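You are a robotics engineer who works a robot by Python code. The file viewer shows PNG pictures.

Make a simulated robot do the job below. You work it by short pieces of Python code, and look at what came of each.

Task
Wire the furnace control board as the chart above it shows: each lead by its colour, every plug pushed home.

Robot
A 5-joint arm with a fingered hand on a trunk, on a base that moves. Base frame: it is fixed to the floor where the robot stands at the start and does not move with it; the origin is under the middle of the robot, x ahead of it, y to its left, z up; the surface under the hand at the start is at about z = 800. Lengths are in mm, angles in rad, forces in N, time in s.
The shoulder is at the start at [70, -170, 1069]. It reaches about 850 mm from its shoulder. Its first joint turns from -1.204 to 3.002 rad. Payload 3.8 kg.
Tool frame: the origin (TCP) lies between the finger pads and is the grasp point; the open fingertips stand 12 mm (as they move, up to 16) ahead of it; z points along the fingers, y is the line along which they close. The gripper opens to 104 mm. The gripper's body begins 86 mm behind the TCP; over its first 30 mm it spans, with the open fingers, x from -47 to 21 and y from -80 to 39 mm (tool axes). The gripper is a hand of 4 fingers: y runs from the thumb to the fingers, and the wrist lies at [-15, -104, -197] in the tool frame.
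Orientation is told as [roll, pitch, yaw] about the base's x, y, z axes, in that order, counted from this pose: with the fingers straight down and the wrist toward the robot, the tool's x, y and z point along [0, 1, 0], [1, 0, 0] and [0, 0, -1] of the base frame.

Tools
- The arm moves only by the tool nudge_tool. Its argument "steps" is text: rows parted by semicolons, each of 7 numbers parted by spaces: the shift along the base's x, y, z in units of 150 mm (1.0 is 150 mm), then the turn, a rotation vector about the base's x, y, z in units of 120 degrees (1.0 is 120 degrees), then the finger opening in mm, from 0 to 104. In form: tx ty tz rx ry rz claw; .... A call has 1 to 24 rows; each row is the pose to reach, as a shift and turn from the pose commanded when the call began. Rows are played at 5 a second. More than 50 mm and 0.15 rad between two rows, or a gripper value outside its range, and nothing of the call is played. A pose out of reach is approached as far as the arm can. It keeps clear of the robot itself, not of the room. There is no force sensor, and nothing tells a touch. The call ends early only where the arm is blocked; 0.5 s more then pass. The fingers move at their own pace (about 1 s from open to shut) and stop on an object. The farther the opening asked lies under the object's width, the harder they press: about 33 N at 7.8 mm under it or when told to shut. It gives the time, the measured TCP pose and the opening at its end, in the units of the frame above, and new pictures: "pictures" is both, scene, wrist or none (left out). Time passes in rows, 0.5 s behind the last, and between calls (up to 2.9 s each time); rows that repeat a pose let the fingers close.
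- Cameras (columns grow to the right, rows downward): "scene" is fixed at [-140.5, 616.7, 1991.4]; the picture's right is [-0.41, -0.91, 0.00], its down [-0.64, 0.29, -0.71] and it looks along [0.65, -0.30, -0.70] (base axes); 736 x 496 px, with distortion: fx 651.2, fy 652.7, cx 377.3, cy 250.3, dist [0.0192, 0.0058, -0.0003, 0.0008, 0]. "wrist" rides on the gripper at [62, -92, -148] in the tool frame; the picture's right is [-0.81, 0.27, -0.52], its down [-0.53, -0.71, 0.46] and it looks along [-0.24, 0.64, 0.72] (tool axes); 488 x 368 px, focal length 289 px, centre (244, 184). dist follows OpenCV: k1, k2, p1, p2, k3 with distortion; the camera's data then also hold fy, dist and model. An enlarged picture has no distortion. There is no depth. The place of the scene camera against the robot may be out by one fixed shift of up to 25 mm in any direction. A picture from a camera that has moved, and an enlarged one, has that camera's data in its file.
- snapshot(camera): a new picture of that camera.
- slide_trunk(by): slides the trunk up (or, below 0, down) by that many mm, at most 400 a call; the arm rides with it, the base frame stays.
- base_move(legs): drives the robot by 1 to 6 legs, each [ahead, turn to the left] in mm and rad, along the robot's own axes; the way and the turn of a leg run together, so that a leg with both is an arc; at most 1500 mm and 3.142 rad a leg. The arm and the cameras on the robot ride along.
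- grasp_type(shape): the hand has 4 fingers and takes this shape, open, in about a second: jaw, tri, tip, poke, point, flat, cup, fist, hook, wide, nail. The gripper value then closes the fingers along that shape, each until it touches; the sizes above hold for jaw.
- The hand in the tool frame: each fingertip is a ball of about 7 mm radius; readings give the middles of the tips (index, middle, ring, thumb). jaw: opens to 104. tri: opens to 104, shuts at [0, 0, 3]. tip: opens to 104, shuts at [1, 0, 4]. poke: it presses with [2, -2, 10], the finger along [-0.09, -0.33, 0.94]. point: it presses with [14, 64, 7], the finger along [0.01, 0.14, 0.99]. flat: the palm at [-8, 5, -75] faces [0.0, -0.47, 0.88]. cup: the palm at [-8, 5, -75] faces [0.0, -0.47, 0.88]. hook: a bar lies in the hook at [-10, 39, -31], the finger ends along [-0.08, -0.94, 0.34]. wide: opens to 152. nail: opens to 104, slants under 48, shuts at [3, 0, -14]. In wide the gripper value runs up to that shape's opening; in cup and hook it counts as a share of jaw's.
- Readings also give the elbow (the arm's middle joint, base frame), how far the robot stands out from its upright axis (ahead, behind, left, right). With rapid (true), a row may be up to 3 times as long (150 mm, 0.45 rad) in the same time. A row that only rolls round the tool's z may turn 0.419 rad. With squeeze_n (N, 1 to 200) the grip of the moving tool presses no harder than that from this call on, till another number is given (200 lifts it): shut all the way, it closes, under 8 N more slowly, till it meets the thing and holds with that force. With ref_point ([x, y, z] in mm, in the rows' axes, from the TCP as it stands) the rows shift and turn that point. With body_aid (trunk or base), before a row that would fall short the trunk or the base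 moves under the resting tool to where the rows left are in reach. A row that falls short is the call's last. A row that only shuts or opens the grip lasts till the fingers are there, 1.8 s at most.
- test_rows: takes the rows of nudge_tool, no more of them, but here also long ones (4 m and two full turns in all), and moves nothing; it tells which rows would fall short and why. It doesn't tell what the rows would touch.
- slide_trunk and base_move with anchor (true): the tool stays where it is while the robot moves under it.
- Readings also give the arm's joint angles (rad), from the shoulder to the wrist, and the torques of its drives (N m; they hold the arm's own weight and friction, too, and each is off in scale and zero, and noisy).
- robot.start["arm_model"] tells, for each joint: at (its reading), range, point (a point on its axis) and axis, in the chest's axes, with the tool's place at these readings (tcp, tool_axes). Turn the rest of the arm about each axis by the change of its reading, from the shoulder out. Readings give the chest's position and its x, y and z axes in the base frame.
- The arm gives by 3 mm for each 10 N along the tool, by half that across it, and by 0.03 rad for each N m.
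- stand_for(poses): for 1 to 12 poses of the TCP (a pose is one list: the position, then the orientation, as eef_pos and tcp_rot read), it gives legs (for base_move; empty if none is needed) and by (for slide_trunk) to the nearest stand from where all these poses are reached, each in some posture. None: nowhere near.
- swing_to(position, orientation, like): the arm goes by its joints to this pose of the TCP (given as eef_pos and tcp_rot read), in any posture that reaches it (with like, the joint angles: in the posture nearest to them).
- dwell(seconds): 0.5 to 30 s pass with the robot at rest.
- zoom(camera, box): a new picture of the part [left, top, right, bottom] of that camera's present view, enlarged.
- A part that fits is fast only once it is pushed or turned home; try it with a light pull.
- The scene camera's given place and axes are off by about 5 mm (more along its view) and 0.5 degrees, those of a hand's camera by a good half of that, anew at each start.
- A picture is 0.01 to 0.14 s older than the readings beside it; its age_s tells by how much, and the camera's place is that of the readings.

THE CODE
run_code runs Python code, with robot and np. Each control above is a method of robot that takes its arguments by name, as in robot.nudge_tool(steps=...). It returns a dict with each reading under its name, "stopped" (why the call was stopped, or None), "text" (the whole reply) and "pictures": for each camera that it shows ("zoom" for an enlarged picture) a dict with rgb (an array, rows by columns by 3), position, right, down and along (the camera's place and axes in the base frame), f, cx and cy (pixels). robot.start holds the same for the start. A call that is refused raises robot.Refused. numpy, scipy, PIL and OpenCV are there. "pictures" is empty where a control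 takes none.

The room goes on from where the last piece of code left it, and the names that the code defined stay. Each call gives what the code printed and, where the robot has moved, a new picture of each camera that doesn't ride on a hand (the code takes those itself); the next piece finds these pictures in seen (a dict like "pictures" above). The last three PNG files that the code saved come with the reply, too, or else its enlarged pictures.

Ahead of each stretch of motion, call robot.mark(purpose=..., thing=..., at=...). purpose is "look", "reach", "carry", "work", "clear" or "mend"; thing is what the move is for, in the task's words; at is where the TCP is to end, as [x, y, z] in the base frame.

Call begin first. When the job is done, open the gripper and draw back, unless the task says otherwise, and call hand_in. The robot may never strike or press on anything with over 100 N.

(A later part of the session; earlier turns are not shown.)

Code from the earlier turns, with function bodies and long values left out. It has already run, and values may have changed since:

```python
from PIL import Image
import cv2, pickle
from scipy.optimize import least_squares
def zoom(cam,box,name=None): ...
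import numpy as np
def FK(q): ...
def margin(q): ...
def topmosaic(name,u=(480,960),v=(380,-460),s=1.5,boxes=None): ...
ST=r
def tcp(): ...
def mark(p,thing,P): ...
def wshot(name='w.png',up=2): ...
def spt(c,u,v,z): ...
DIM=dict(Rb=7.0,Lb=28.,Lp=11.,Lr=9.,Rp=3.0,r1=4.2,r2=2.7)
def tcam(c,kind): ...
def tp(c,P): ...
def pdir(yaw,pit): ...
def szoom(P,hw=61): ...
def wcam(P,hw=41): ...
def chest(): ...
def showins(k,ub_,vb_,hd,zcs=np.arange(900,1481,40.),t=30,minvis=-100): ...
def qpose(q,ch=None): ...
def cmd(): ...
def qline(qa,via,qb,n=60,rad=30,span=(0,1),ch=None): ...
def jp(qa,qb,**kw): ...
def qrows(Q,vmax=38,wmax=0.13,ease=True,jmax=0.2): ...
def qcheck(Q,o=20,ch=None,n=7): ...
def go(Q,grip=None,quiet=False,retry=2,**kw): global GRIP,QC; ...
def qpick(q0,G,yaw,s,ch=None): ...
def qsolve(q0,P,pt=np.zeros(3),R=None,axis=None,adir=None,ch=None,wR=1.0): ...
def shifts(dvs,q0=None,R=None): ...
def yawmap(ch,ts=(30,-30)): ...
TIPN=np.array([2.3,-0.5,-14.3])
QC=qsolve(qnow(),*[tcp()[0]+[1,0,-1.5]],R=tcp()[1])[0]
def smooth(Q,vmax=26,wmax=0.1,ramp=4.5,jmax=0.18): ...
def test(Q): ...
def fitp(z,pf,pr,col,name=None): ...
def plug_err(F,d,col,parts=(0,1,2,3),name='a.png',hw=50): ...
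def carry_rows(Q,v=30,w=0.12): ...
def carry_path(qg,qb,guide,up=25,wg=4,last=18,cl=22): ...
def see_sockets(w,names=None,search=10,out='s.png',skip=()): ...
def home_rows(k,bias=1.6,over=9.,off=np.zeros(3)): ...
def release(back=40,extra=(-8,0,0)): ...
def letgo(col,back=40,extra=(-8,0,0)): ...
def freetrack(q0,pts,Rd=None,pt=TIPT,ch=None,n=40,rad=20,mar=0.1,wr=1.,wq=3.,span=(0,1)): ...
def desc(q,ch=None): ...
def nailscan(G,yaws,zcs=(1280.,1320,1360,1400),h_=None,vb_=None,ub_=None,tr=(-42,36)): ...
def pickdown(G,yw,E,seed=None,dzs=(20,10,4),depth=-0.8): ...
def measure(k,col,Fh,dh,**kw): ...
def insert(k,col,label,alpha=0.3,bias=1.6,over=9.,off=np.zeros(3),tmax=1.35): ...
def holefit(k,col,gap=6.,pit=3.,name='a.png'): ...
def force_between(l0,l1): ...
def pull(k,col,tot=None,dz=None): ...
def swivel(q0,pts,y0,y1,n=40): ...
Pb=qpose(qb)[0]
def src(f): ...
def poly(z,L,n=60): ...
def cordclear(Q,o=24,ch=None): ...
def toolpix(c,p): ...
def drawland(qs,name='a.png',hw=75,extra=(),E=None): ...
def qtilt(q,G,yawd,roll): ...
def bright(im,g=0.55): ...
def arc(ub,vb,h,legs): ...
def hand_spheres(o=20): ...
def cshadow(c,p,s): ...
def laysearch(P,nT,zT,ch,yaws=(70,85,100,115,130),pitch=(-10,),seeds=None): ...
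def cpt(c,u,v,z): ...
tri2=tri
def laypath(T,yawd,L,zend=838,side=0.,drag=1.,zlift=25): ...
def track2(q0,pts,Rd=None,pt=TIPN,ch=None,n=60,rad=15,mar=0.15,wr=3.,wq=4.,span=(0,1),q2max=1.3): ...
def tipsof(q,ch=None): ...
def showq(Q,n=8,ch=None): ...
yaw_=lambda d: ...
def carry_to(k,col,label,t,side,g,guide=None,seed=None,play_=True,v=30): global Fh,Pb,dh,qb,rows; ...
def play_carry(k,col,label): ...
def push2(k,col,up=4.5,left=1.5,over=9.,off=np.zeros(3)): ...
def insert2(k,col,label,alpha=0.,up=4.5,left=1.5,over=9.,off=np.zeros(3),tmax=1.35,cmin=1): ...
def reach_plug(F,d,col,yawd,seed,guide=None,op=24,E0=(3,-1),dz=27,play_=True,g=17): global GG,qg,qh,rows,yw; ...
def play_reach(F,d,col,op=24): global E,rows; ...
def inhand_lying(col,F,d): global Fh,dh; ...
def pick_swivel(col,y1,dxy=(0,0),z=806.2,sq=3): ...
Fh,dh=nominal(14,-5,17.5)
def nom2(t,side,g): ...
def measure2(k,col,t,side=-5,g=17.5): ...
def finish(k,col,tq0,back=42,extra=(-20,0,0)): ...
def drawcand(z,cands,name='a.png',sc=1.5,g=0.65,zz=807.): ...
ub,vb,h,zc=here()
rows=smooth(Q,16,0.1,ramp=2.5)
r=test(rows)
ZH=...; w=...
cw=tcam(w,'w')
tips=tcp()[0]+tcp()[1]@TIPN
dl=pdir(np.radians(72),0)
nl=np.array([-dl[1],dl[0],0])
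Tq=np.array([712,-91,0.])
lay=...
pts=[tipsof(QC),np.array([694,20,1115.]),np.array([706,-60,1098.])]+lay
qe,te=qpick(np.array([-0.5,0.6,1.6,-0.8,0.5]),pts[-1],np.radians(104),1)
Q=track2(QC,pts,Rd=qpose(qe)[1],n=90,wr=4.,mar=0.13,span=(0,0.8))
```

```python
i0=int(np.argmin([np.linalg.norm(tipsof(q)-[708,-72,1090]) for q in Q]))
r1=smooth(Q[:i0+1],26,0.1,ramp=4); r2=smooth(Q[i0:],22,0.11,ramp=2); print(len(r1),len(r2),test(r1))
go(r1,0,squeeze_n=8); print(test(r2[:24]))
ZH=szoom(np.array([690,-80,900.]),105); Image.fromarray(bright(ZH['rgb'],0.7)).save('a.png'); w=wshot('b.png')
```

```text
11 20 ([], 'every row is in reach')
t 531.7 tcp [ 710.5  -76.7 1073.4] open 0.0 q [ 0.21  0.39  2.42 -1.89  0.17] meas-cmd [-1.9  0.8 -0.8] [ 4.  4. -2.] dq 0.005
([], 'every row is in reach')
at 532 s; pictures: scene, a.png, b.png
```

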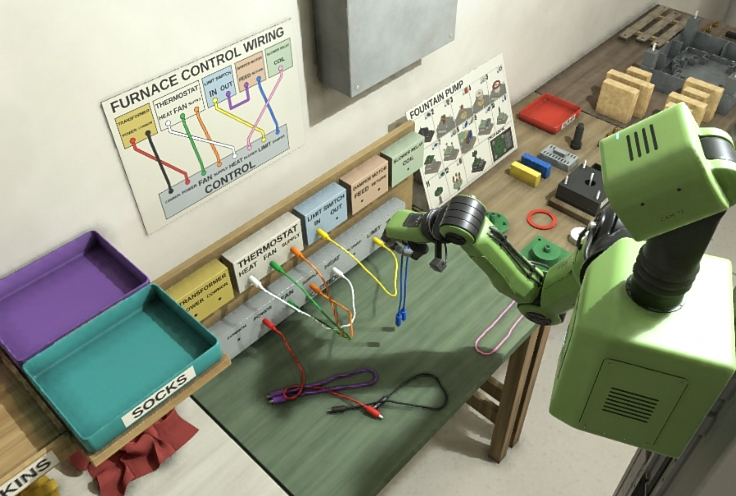

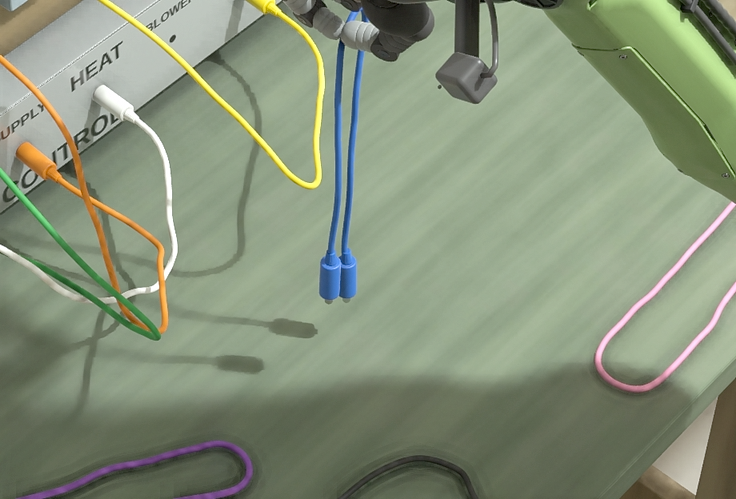

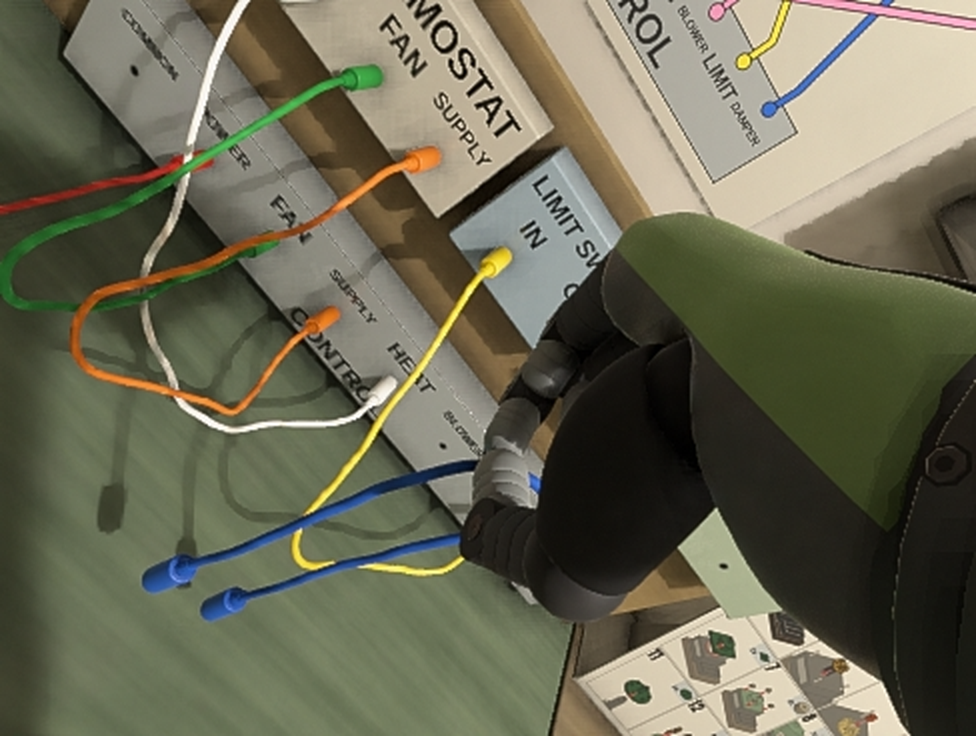

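```python
go(r2,0,squeeze_n=8)
im=topmosaic('top.png',u=(480,960),v=(150,-440),s=2.0); w=wshot('b.png')
```

```text
t 539.8 tcp [ 627.3 -318.1  824.4] open 0.0 q [-0.89  1.22  1.83 -0.47  1.3 ] meas-cmd [-0.2  1.3  0.3] [9. 4. 0.] dq 0.006
at 540 s; pictures: scene, top.png, b.png
```

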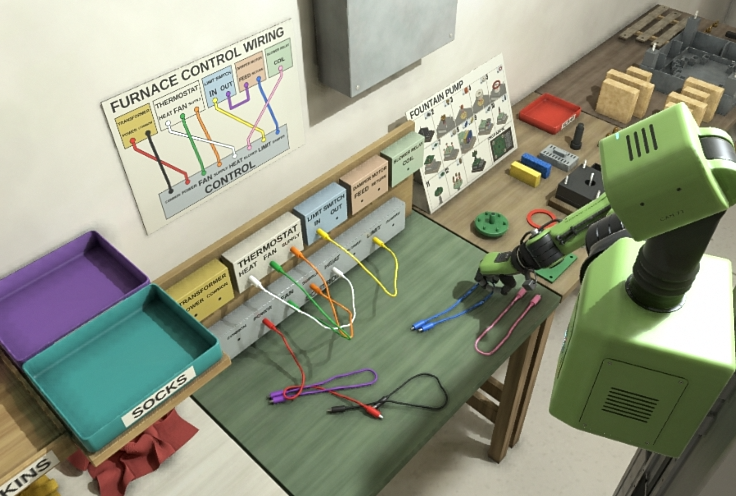

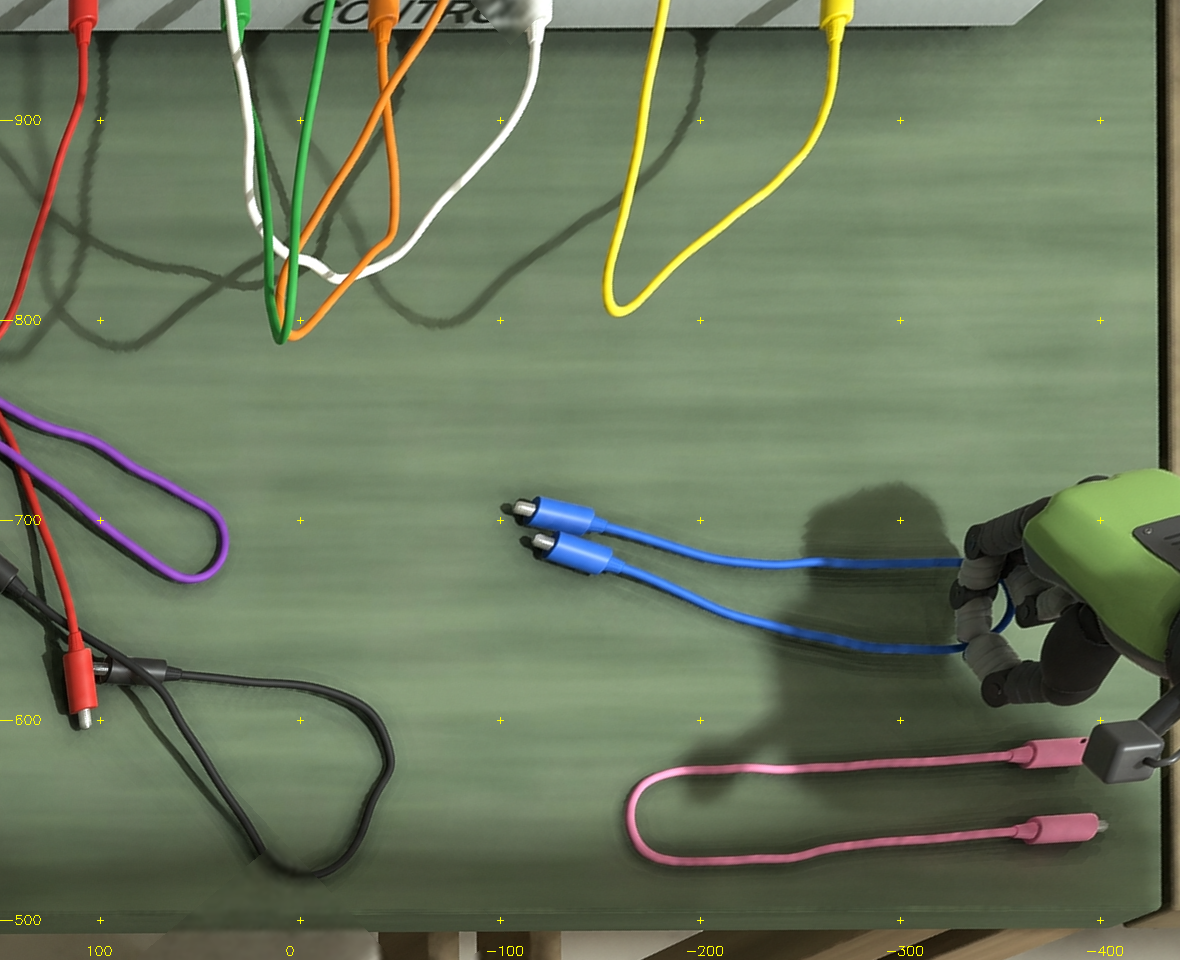

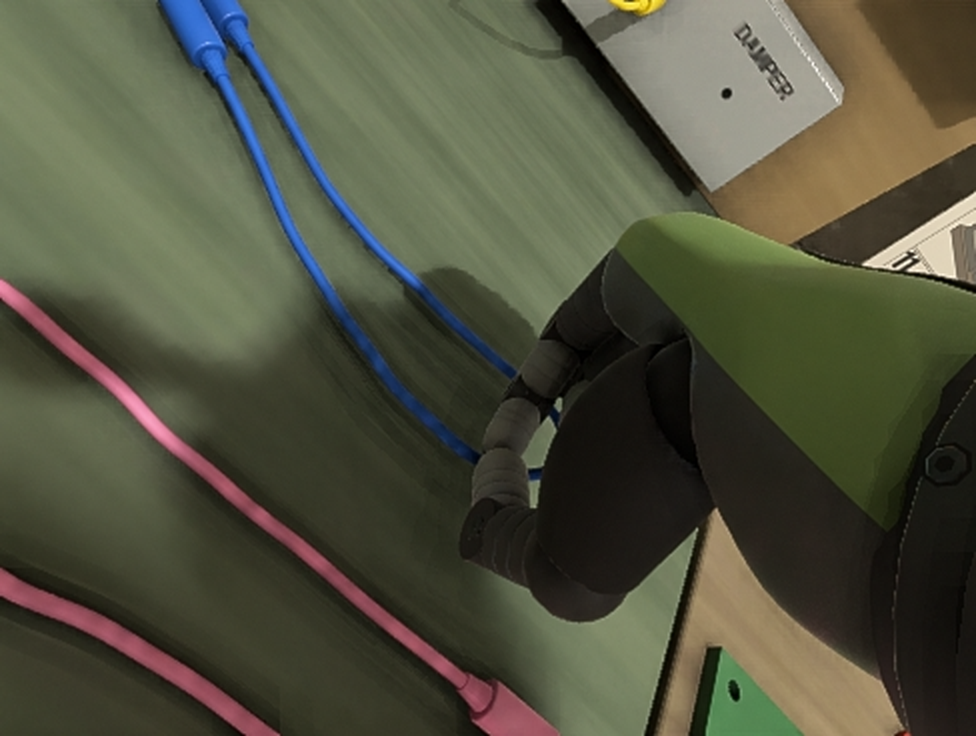

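```python
rows=shifts([[0,0,-7],[0,0,-15]]); qr=rows[-1]; up=[q for q in track2(qr,[tipsof(qr),tipsof(qr)+[8,22,52]],n=4,wr=2.)[1:]]
print(test(rows+up),margin(np.array(rows+up)).min())
mark('clear','blue lead',qpose(up[-1])[0])
go(rows+[qr,qr]+up,[0,0]+[24]*5)
ZY=zoom('scene',[404,286,484,340]); Image.fromarray(bright(ZY['rgb'],0.8)).save('a.png')
```

```text
([], 'every row is in reach') 0.24829438246592295
t 542.4 tcp [ 635.5 -298.2  861.2] open 23.0 q [-0.88  1.29  2.02 -0.78  1.25] meas-cmd [-0.   1.3 -0.6] [ 4. -3. -1.] dq 0.012
at 542 s; pictures: scene, a.png
```

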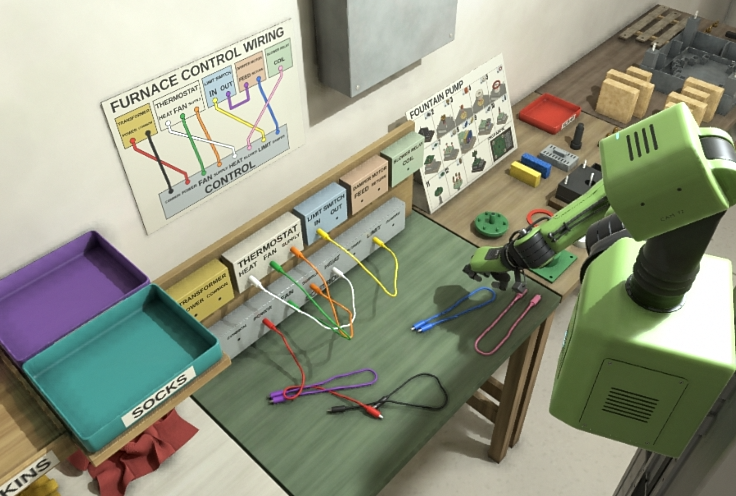

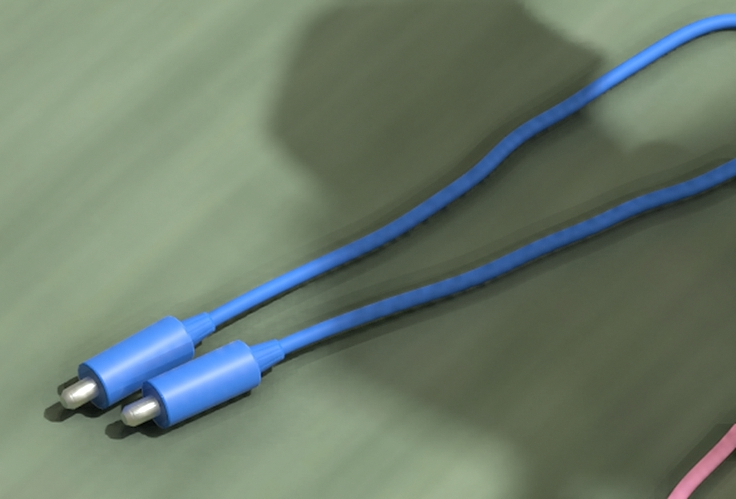

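```python
FA_,dA_,_=fitp(ZY,(93,386),(183,338),'blue','a.png'); FB_,dB_,_=fitp(ZY,(155,405),(249,364),'blue','b.png')
for s in (17,30,40,46): print(s,(FA_-s*dA_).round(1),(FB_-s*dB_).round(1),np.linalg.norm(np.cross((FB_-s*dB_)-(FA_-s*dA_),dA_)).round(1))
SA=np.array([spt(ZY,*p,zz) for p,zz in [((213,320),807.6),((290,280),806),((380,238),804),((460,186),803)]]); SB=np.array([spt(ZY,*p,zz) for p,zz in [((282,348),807.6),((360,318),806),((450,285),804),((540,248),803)]]); print(SA.round(1),SB.round(1),DIM)
```

```text
F [ 703.413 -114.735  807.682] yaw,pitch [78.   0.3] [] sd [0.13 0.11 0.17] [0.4 0.5] n [45] rms 0.43
F [ 687.807 -120.901  807.648] yaw,pitch [72.6  0.1] [] sd [0.16 0.12 0.17] [0.5 0.6] n [48] rms 0.58
17 [ 699.9 -131.4  807.6] [ 682.7 -137.1  807.6] 15.6
30 [ 697.2 -144.1  807.6] [ 678.8 -149.5  807.6] 16.8
40 [ 695.1 -153.9  807.5] [ 675.8 -159.1  807.6] 17.7
46 [ 693.8 -159.7  807.5] [ 674.  -164.8  807.6] 18.3
[[ 694.8 -152.1  807.6]
 [ 689.7 -176.7  806. ]
 [ 682.6 -204.9  804. ]
 [ 679.  -233.6  803. ]] [[ 676.1 -157.   807.6]
 [ 668.5 -179.3  806. ]
 [ 659.5 -204.9  804. ]
 [ 650.6 -231.2  803. ]] {'Rb': 6.4, 'Lb': 28, 'Lp': 8.9, 'Lr': 9.0, 'Rp': 2.75, 'r1': 3.9, 'r2': 2.65}
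at 542 s; pictures: a.png, b.png
```

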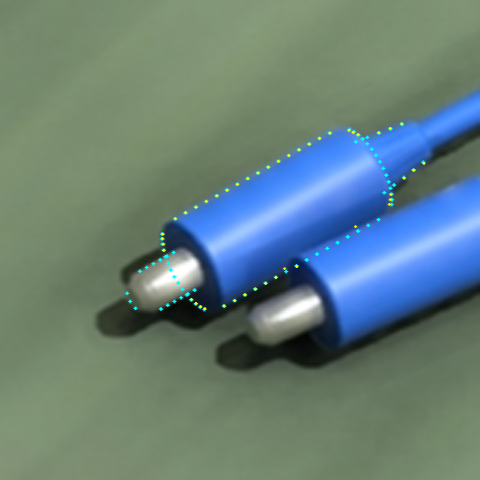

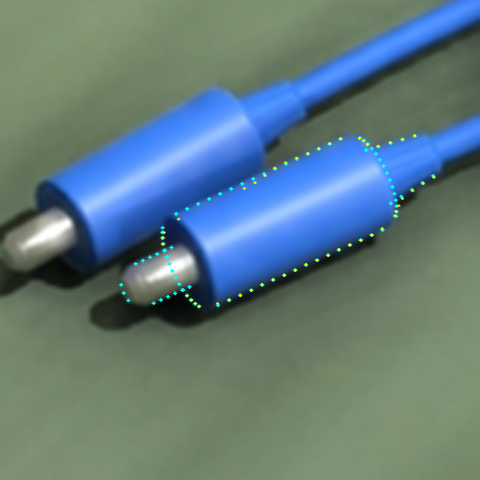

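```python
TH=np.array([0.3,-39,2.5]); gap=np.array([684.0,-166,808.3])
def qthumb(q,P,yawd,TH_):
    y=np.radians(yawd); return qsolve(q,np.array(P,float),pt=TH_,axis=np.array([0,1.,0]),adir=np.array([np.sin(y),-np.cos(y),0]))[0]
qs=qthumb(np.array([-0.2,0.4,1.7,-0.9,1.0]),gap+[1,-1,24],68,TH); print(desc(qs),np.degrees(np.arcsin(qpose(qs)[1][:,2]@pdir(np.radians(68),0))),margin(qs),cordclear(qs,64))
Q=jp(QC,qs,o=64,cl=20); qcheck(Q,o=64); rows=qrows(Q,32,0.13); print(len(rows),test(rows))
mark('reach','blue plugs, to part them',qpose(qs)[0]-[0,0,24])
go(rows,64); ft=np.array(ST['fingertips']); print(ft.round(1)); TH=ft[3]
E=plug_err(FB_,dB_,'blue',name='b.png',hw=60); ee=E-(tcp()[0]-cmd()[0])
cw=wcam(gap,60); im=bright(cw['rgb'],0.7); cc=np.array([tp(cw,gap-ee+7*np.array([np.cos(x),np.sin(x),0])) for x in np.linspace(0,6.283,24)]); cv2.polylines(im,[cc.astype(np.int32)],True,(255,255,0),1,cv2.LINE_AA); Image.fromarray(cv2.resize(im,None,fx=1.5,fy=1.5)).save('a.png')
```

```text
[ 721. -182.  835.] xaz 68 t -0 ytilt -0 q [-0.15  0.54  1.82 -1.26  0.99] -0.17347287161055544 0.688363469413922 {'white': (139, 0), 'orange': (176, 0), 'green': (176, 0), 'yellow': (29, 0)}
margins [0.27 0.71 0.49 0.74 1.74] clear {'table': (41, 0)} path [(635, -299, 861), (648, -281, 858), (662, -261, 853), (677, -241, 848), (692, -221, 843), (706, -201, 839), (721, -181, 834)]
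7 ([], 'every row is in reach')
t 544.3 tcp [ 720.7 -179.   834.6] open 63.9 q [-0.15  0.53  1.82 -1.26  0.99] meas-cmd [-0.3  2.9 -0.2] [ 5. -1.  0.] dq 0.007
[[  0.1  39.2  -1.8]
 [ -9.1  -3.7 -46.5]
 [-24.8  -7.5 -54.9]
 [  0.  -39.7  -2.4]]
F [ 687.591 -121.85   807.725] yaw,pitch [72.4  0.1] [] sd [0.06 0.05 0.16] [0.2 0.5] n [54] rms 0.79
reading error [ 0.2  0.9 -0.1] true-cmd [-0.1  3.8 -0.2]
at 544 s; pictures: scene, b.png, a.png
```

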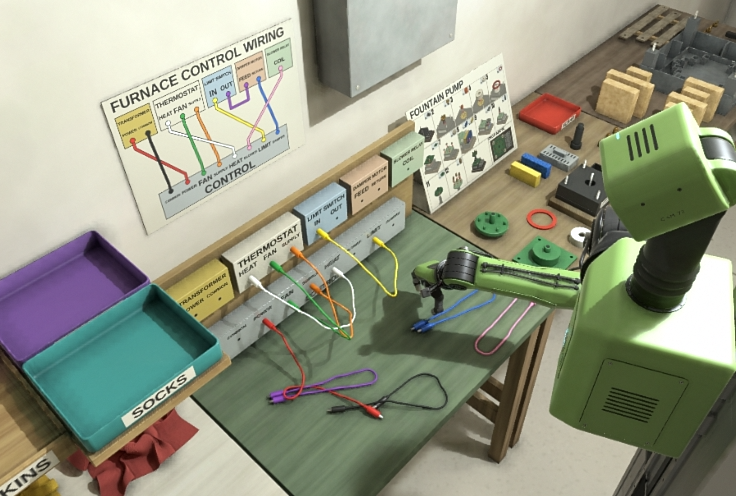

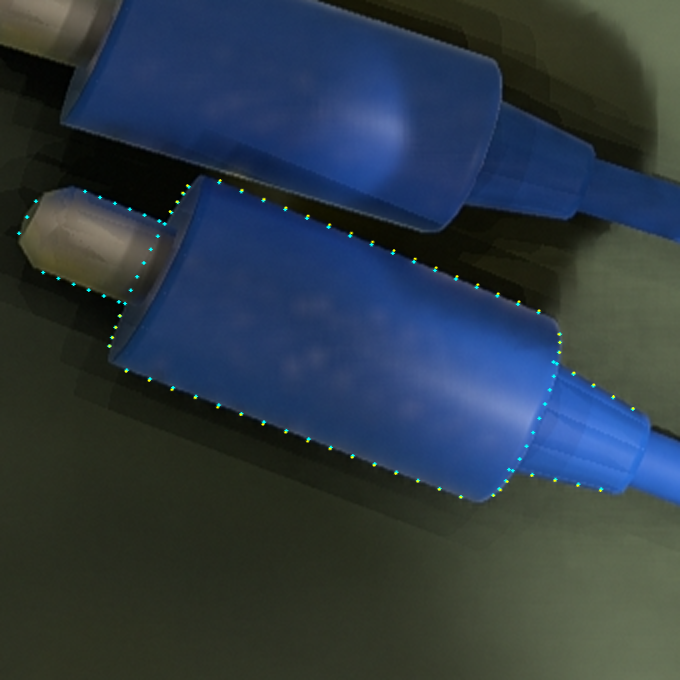

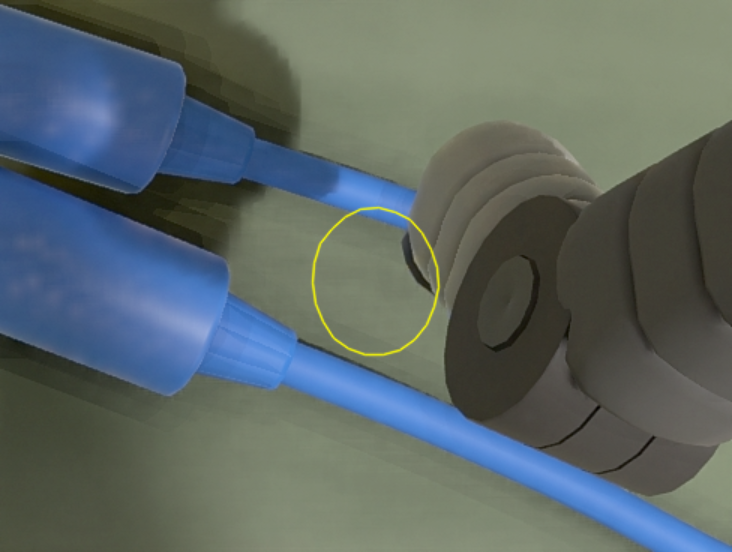

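```python
TH=np.array([0,-51.7,1.3]); g0=gap+[-0.8,0.3,0.3]-E*[1,1,0]; sw=pdir(np.radians(160),0)
q=QC; rows=[]
for P in [g0+[0,0,24],g0+[0,0,16],g0+[0,0,8],g0+[0,0,2.5],g0]+[g0+sw*x for x in (5,14,26,38,48,54)]:
    q=qthumb(q,P,68,TH); rows.append(q)
print(test(rows),cordclear(np.array(rows),88))
mark('work','part the blue plugs',qpose(rows[-1])[0])
go(rows,88); ft=np.array(ST['fingertips']); print((tcp()[0]+tcp()[1]@ft[3]).round(1))
ZY=zoom('scene',[400,296,470,350]); Image.fromarray(bright(ZY['rgb'],0.8)).save('a.png'); w=wshot('b.png')
```

```text
([], 'every row is in reach') {'white': (138, 0), 'orange': (163, 4), 'green': (168, 3), 'yellow': (18, 1)}
t 547.0 tcp [ 676.7 -165.2  809.5] open 88.4 q [-0.32  0.52  1.88 -1.08  1.13] meas-cmd [-3.7  5.3 -0.4] [4. 4. 3.] dq 0.014
[ 629.2 -145.7  806.7]
at 547 s; pictures: scene, a.png, b.png
```

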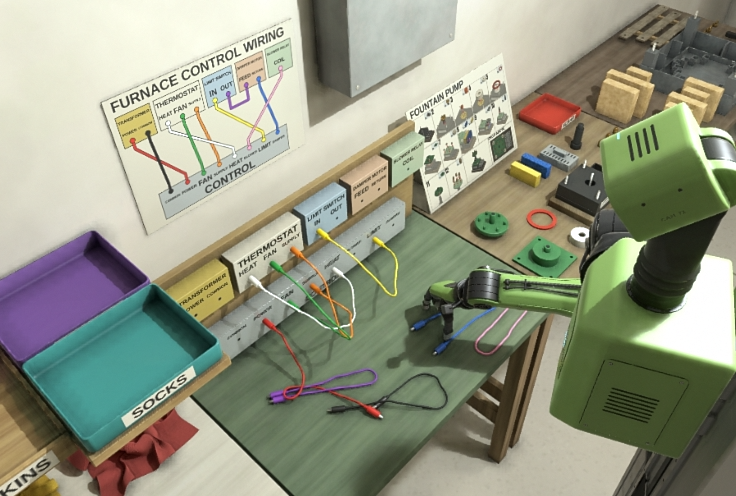

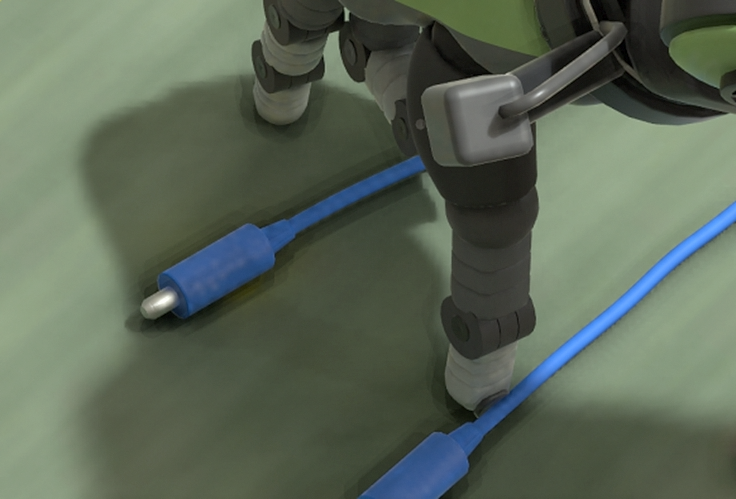

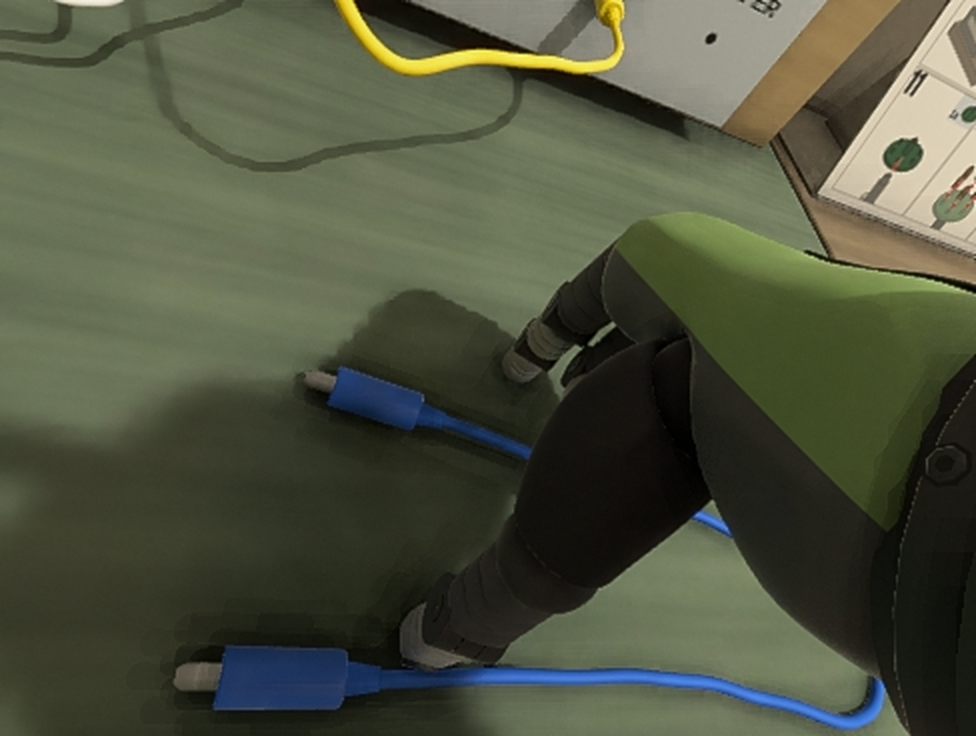

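```python
FA_,dA_,_=fitp(ZY,(174,296),(262,247),'blue','a.png'); y0=yaw_(dA_); GG=FA_-17*dA_; nailscan(GG,[y0,y0-7,68,63,60,58],zcs=(zc,),tr=(-42,42))
for t_ in (30,): showins('cDAMPER',ub,vb,np.degrees(h),zcs=np.array([1290.,zc]),t=t_)
```

```text
F [ 703.412 -114.373  807.62 ] yaw,pitch [78.9 -0. ] [] sd [0.13 0.11 0.17] [0.4 0.5] n [52] rms 0.32
  yaw78.88527163186976: z1331/t4a/m0.6/[-0.2  0.4  1.8 -1.   0.8]
  yaw71.88527163186976: z1331/t10a/m0.6/[-0.2  0.4  1.8 -1.   1. ]
  yaw68: z1331/t15a/m0.6/[-0.2  0.4  1.8 -0.9  1.1]
  yaw63: z1331/t26a/m0.6/[-0.3  0.5  1.7 -0.7  1.3]
  yaw60: 
  yaw58: 
   zc 1290 roll 12 br 0 mar 0.66 [ 0.46  0.61  1.04 -1.23  2.01] vis [3, -8, 3] {'table': 53, 'dev': 16}
   zc 1331 roll 14 br 0 mar 0.49 [ 0.49  0.58  0.87 -1.08  2.01] vis [4, -7, 5] {'table': 53, 'dev': 16}
at 547 s; pictures: a.png
```

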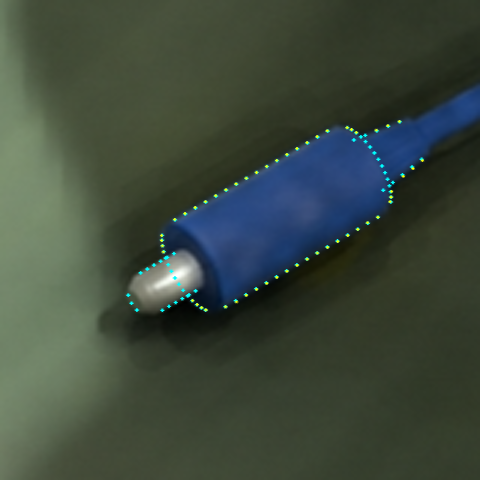

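```python
def qbyt(q,G,t,ch=None):
    c,Rc=ch or chest()
    def f(q):
        p,R,_,_=FK(q); R=Rc@R; return np.r_[Rc@p+c+R@TIPN-G,200*R[2,1],200*(R[2,0]-np.sin(np.radians(t)))]
    r=least_squares(f,q); R=qpose(r.x,ch)[1]; return r.x,float(np.degrees(np.arctan2(R[1,0],R[0,0])))
def pickdown_t(G,t,E,seed,dzs=(20,10,4),depth=-0.8):
    q,y=qbyt(seed,G-np.array([E[0],E[1],0])+[0,0,depth],t); P,R=qpose(q); print('yaw %.1f'%y); return [qsolve(q,P+[0,0,dz],R=R)[0] for dz in dzs]+[q]
GG[2]=806.; qg,y=qbyt(np.array([-0.3,0.5,1.7,-0.6,1.4]),GG+[1,-3,0],36); print(y,desc(qg),cordclear(qg))
qh=shifts([[0,0,27]],qg)[0]; q1=shifts([[4,-2,14]])[0]
Q=np.vstack([qline(QC,[],q1,n=5),qline(q1,[],qh,n=20)]); rows=qrows(Q,20,0.12); print(len(rows),test(rows),[round(tipsof(q)[2]) for q in rows],cordclear(Q[::2],60))
mark('reach','blue plug',qpose(qg)[0]); go(rows,[88]+[24]*(len(rows)-1))
E=plug_err(FA_,dA_,'blue',name='b.png'); rows=pickdown_t(GG,36,E,qg); drawland([rows[-1]],E=E)
```

```text
61.45354417296861 [ 705. -129.  793.] xaz 61 t 36 ytilt 0 q [-0.35  0.48  1.69 -0.53  1.49] {'white': (141, 0), 'orange': (162, 0), 'green': (197, 0), 'yellow': (53, 0)}
7 ([], 'every row is in reach') [833, 838, 837, 836, 835, 834, 833] {'white': (132, 12), 'orange': (154, 12), 'green': (187, 12), 'yellow': (37, 12)}
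t 549.0 tcp [ 703.5 -126.5  819.2] open 24.9 q [-0.37  0.52  1.79 -0.61  1.54] meas-cmd [-1.2  2.  -0.9] [ 3.  4. -5.] dq 0.007
F [ 702.237 -115.04   807.592] yaw,pitch [78.6 -0.1] [] sd [0.13 0.07 0.17] [0.4 0.6] n [30] rms 0.25
reading error [ 1.2  0.7 -0. ] true-cmd [ 0.1  2.7 -0.9]
yaw 61.6
at 549 s; pictures: scene, b.png, a.png
```

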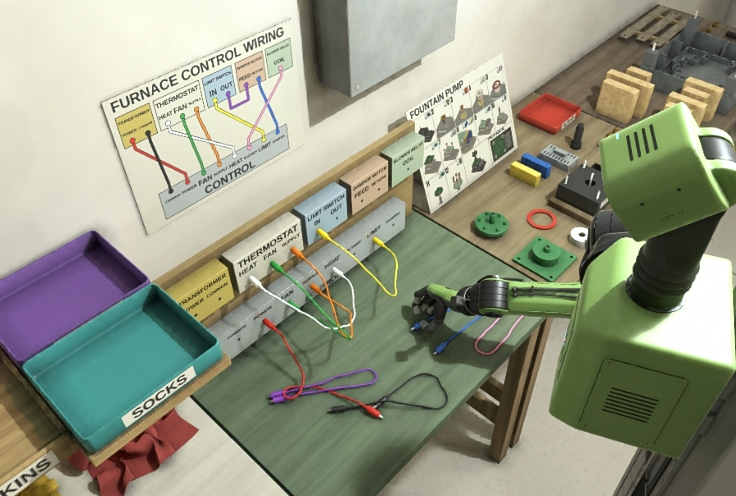

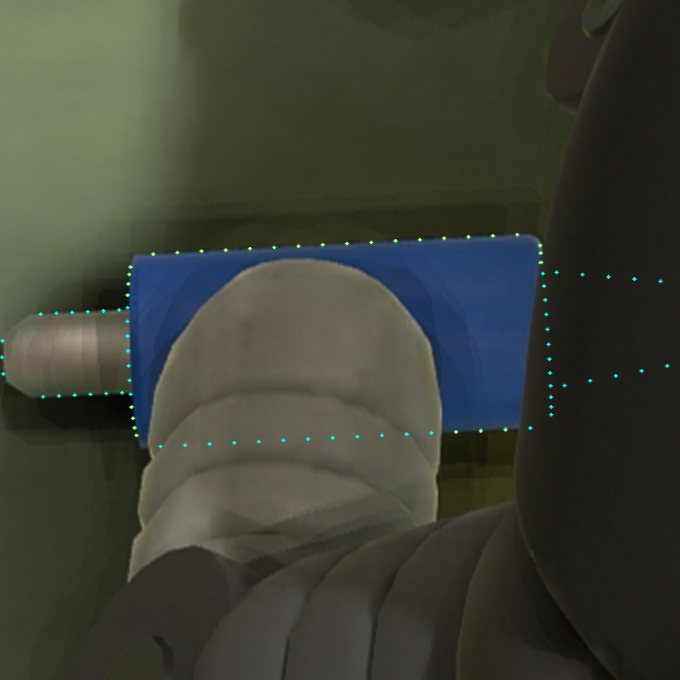

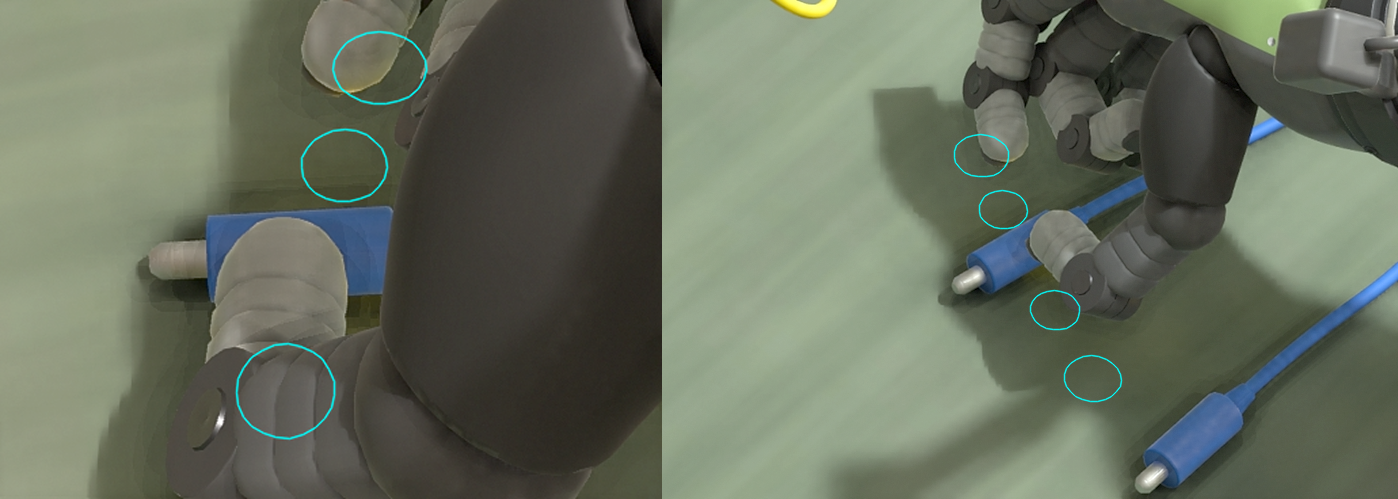

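```python
go(rows,24,quiet=True); go([QC]*4,0,squeeze_n=4)
P=tcp()[0]+tcp()[1]@TIPN; d=pdir(np.radians(69),0); res_=inhand_lying('blue',np.r_[(P+17*d)[:2],807.6],d); print(np.round(ST['fingertips'],1)[[0,3]])
```

```text
t 551.9 tcp [ 705.7 -125.5  795.3] open 8.0 q [-0.35  0.48  1.69 -0.53  1.48] meas-cmd [2.1 2.7 3. ] [-6. -5.  6.] dq 0.011
F [ 708.63 -115.26  807.76] yaw,pitch [68.2  0.5] scene off [ 0.88 -0.24] sd [0.12 0.07 0.17] [0.4 0.6] n [42, 38] rms 0.85
in tool [15.7 -2.1 -4. ]
t,side,grip (np.float64(35.3), np.float64(-6.2), np.float64(-17.0))
[[  3.7  10.3 -13.8]
 [  3.1 -13.1 -14.5]]
at 552 s; pictures: scene, a.png
```

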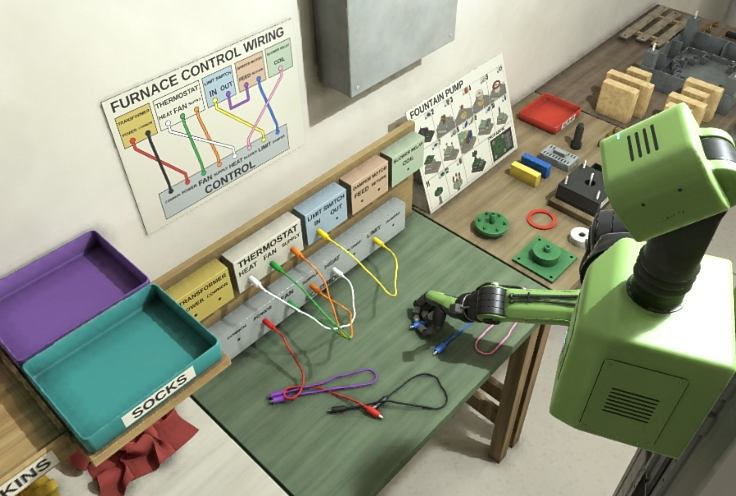

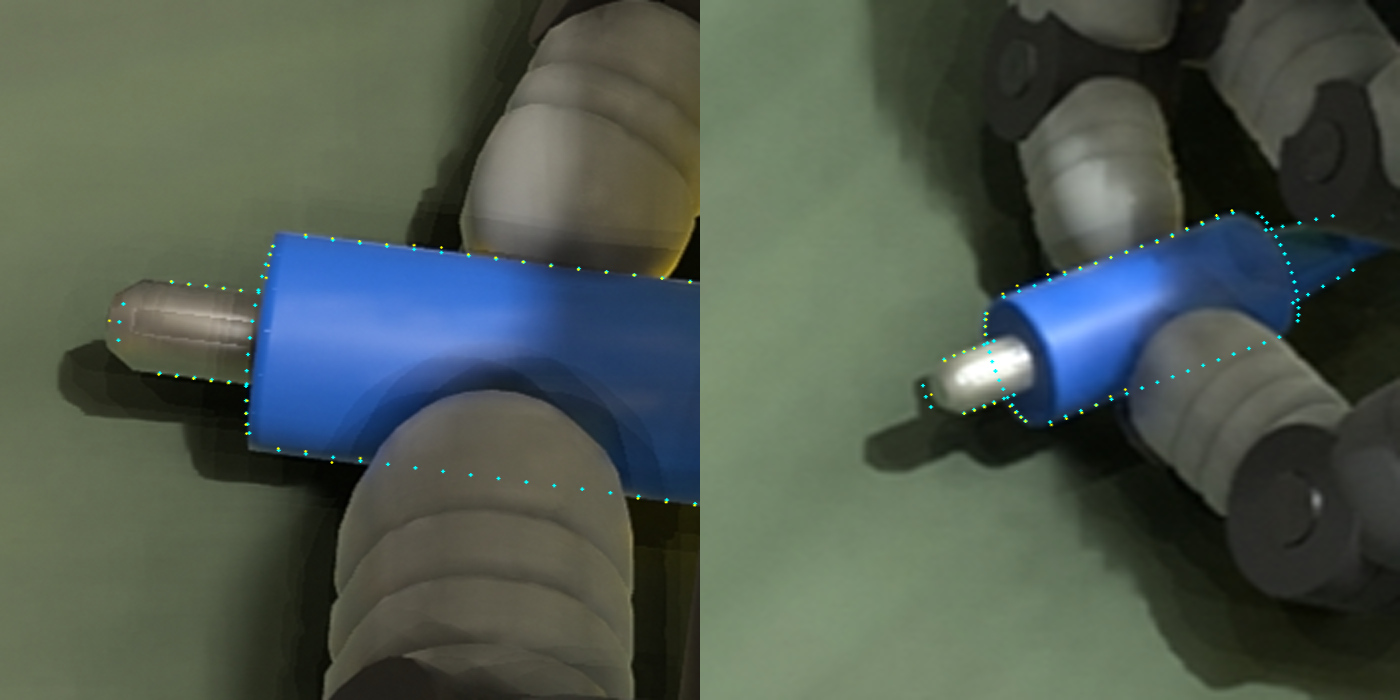

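```python
def play_carry(k,col,label):
    mark('carry',f'{col} plug to {label}',Pb)
    if go([QC]+rows,0,squeeze_n=10): return measure2(k,col,np.degrees(np.arctan2(dh[2],dh[0])))
r=carry_to('cDAMPER','blue','CONTROL DAMPER',31,-6,17.2,guide=[np.array([715,-160,840.]),np.array([760,-225,865.]),np.array([825,-282,862.])],play_=False)
```

```text
margins [0.78 0.66 0.67 0.74 0.83] clear {'table': (-2, 0), 'strip': (29, 1), 'dev': (28, 12), 'back': (70, 12)} path [(703, -128, 792), (714, -153, 833), (738, -193, 852), (768, -230, 861), (806, -264, 862), (849, -287, 858), (902, -297, 853)]
[ 902. -298.  853.] xaz -14 t 28 ytilt -15 q [ 0.43  0.59  0.98 -1.2   2.13] {'white': (138, 4), 'orange': (156, 4), 'green': (190, 5), 'yellow': (34, 88)} flush {'white': (173, 0), 'orange': (219, 0), 'green': (265, 0), 'yellow': (34, 0)}
15 ([], 'every row is in reach')
at 552 s; pictures: scene
```

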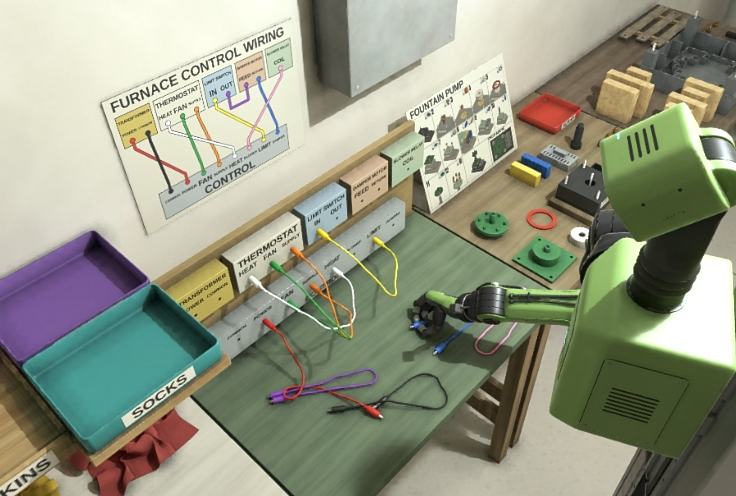

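```python
r=carry_to('cDAMPER','blue','CONTROL DAMPER',31,-6,17.2,guide=[np.array([722,-152,845.]),np.array([776,-212,878.]),np.array([835,-272,870.])])
```

```text
margins [0.78 0.66 0.66 0.73 0.83] clear {'table': (-2, 0), 'strip': (29, 1), 'dev': (28, 12), 'back': (70, 12)} path [(703, -128, 792), (719, -147, 837), (748, -181, 860), (780, -215, 872), (815, -251, 872), (853, -280, 863), (902, -297, 853)]
[ 902. -298.  853.] xaz -14 t 28 ytilt -15 q [ 0.43  0.59  0.98 -1.2   2.13] {'white': (138, 4), 'orange': (156, 4), 'green': (190, 5), 'yellow': (34, 75)} flush {'white': (173, 0), 'orange': (219, 0), 'green': (265, 0), 'yellow': (34, 0)}
15 ([], 'every row is in reach')
t 555.7 tcp [ 899.6 -297.   853.3] open 6.3 q [ 0.42  0.59  1.   -1.2   2.13] meas-cmd [-2.6  0.5  0.1] [-1. -3. -2.] dq 0.019
cDAMPER off mm [ 1.92 -1.34] score 0.74 dist 178
pose fix [ 1.51  1.63 -0.07] [-0.2  0.2  0.6] rms 0.8 ['cDAMPER']
F [ 914.39 -297.79  867.44] yaw,pitch [1.1 5.2] scene off [-0.28  0.03] sd [0.05 0.11 0.34] [0.2 0.6] n [51, 23] rms 0.69
in hand [18.6  -2.71 -5.53] t 26.3 side -8.1 grip at -17.2 axis-tips [-0.1  1.7  0.7]
pin tip - socket [-13.35   0.2    3.52]  front face - socket [-22.21   0.03   2.71]
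at 556 s; pictures: scene, s.png, a.png
```

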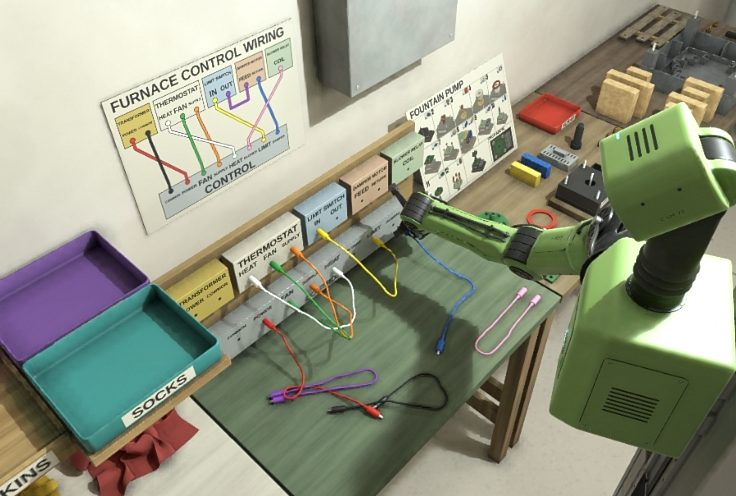

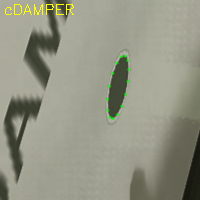

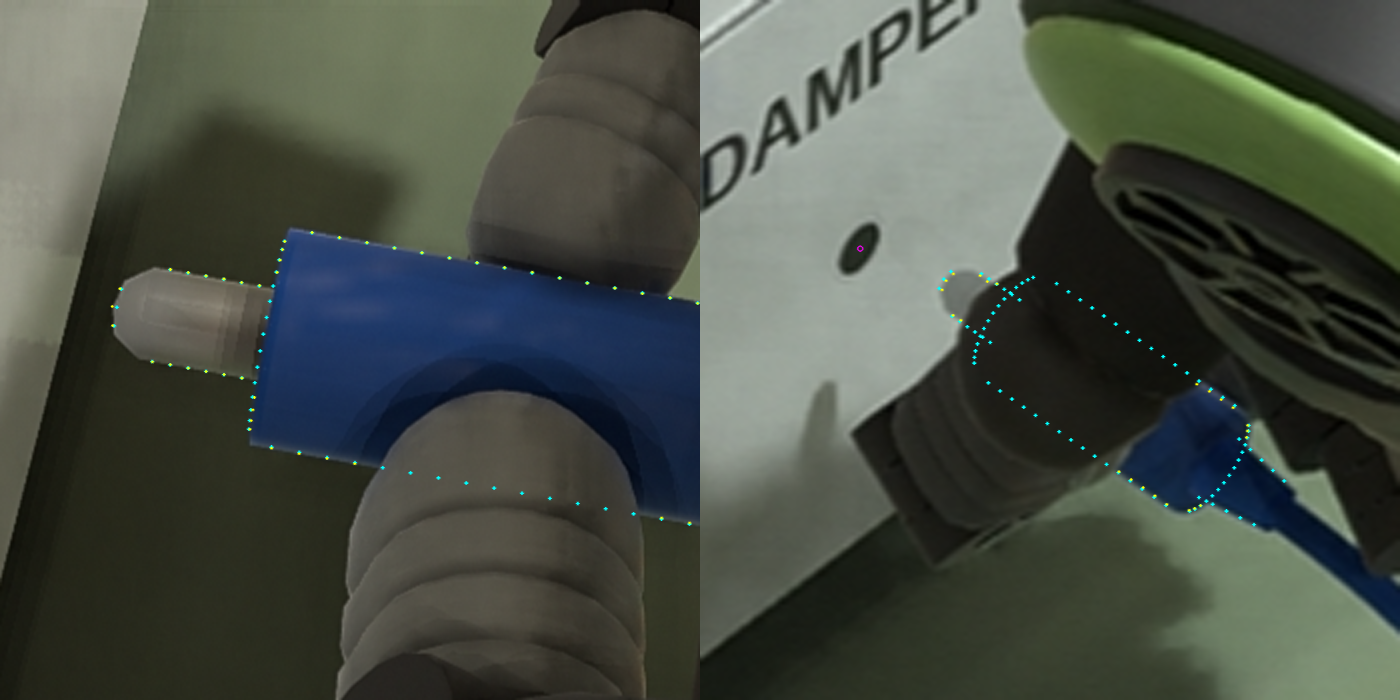

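```python
g=insert2('cDAMPER','blue','CONTROL DAMPER',alpha=0.4,up=4.5,left=1.2)
```

```text
alpha 0.7 {'table': (53, 0), 'strip': (7, 1), 'dev': (1, 12), 'back': (43, 12), 'wall': (66, 12)} {'white': (173, 0), 'orange': (218, 0), 'green': (265, 0), 'yellow': (33, 0)} margin 0.39
t 557.6 tcp [ 916.  -296.4  850.1] open 6.3 q [ 0.53  0.57  0.82 -1.15  2.07] meas-cmd [-3.4  0.8 -1. ] [-2. -0.  1.] dq 0.019
torque at start 0.78
t 559.6 tcp [ 926.1 -295.3  851.9] open 3.1 q [ 0.6   0.57  0.72 -1.11  2.05] meas-cmd [-6.9  0.2 -4.6] [-1.  4. -9.] dq 0.021
torque 3.14
cDAMPER front face - socket [ 0.09  0.26 -0.23] n 25
at 560 s; pictures: scene, c.png, b.png, a.png
```

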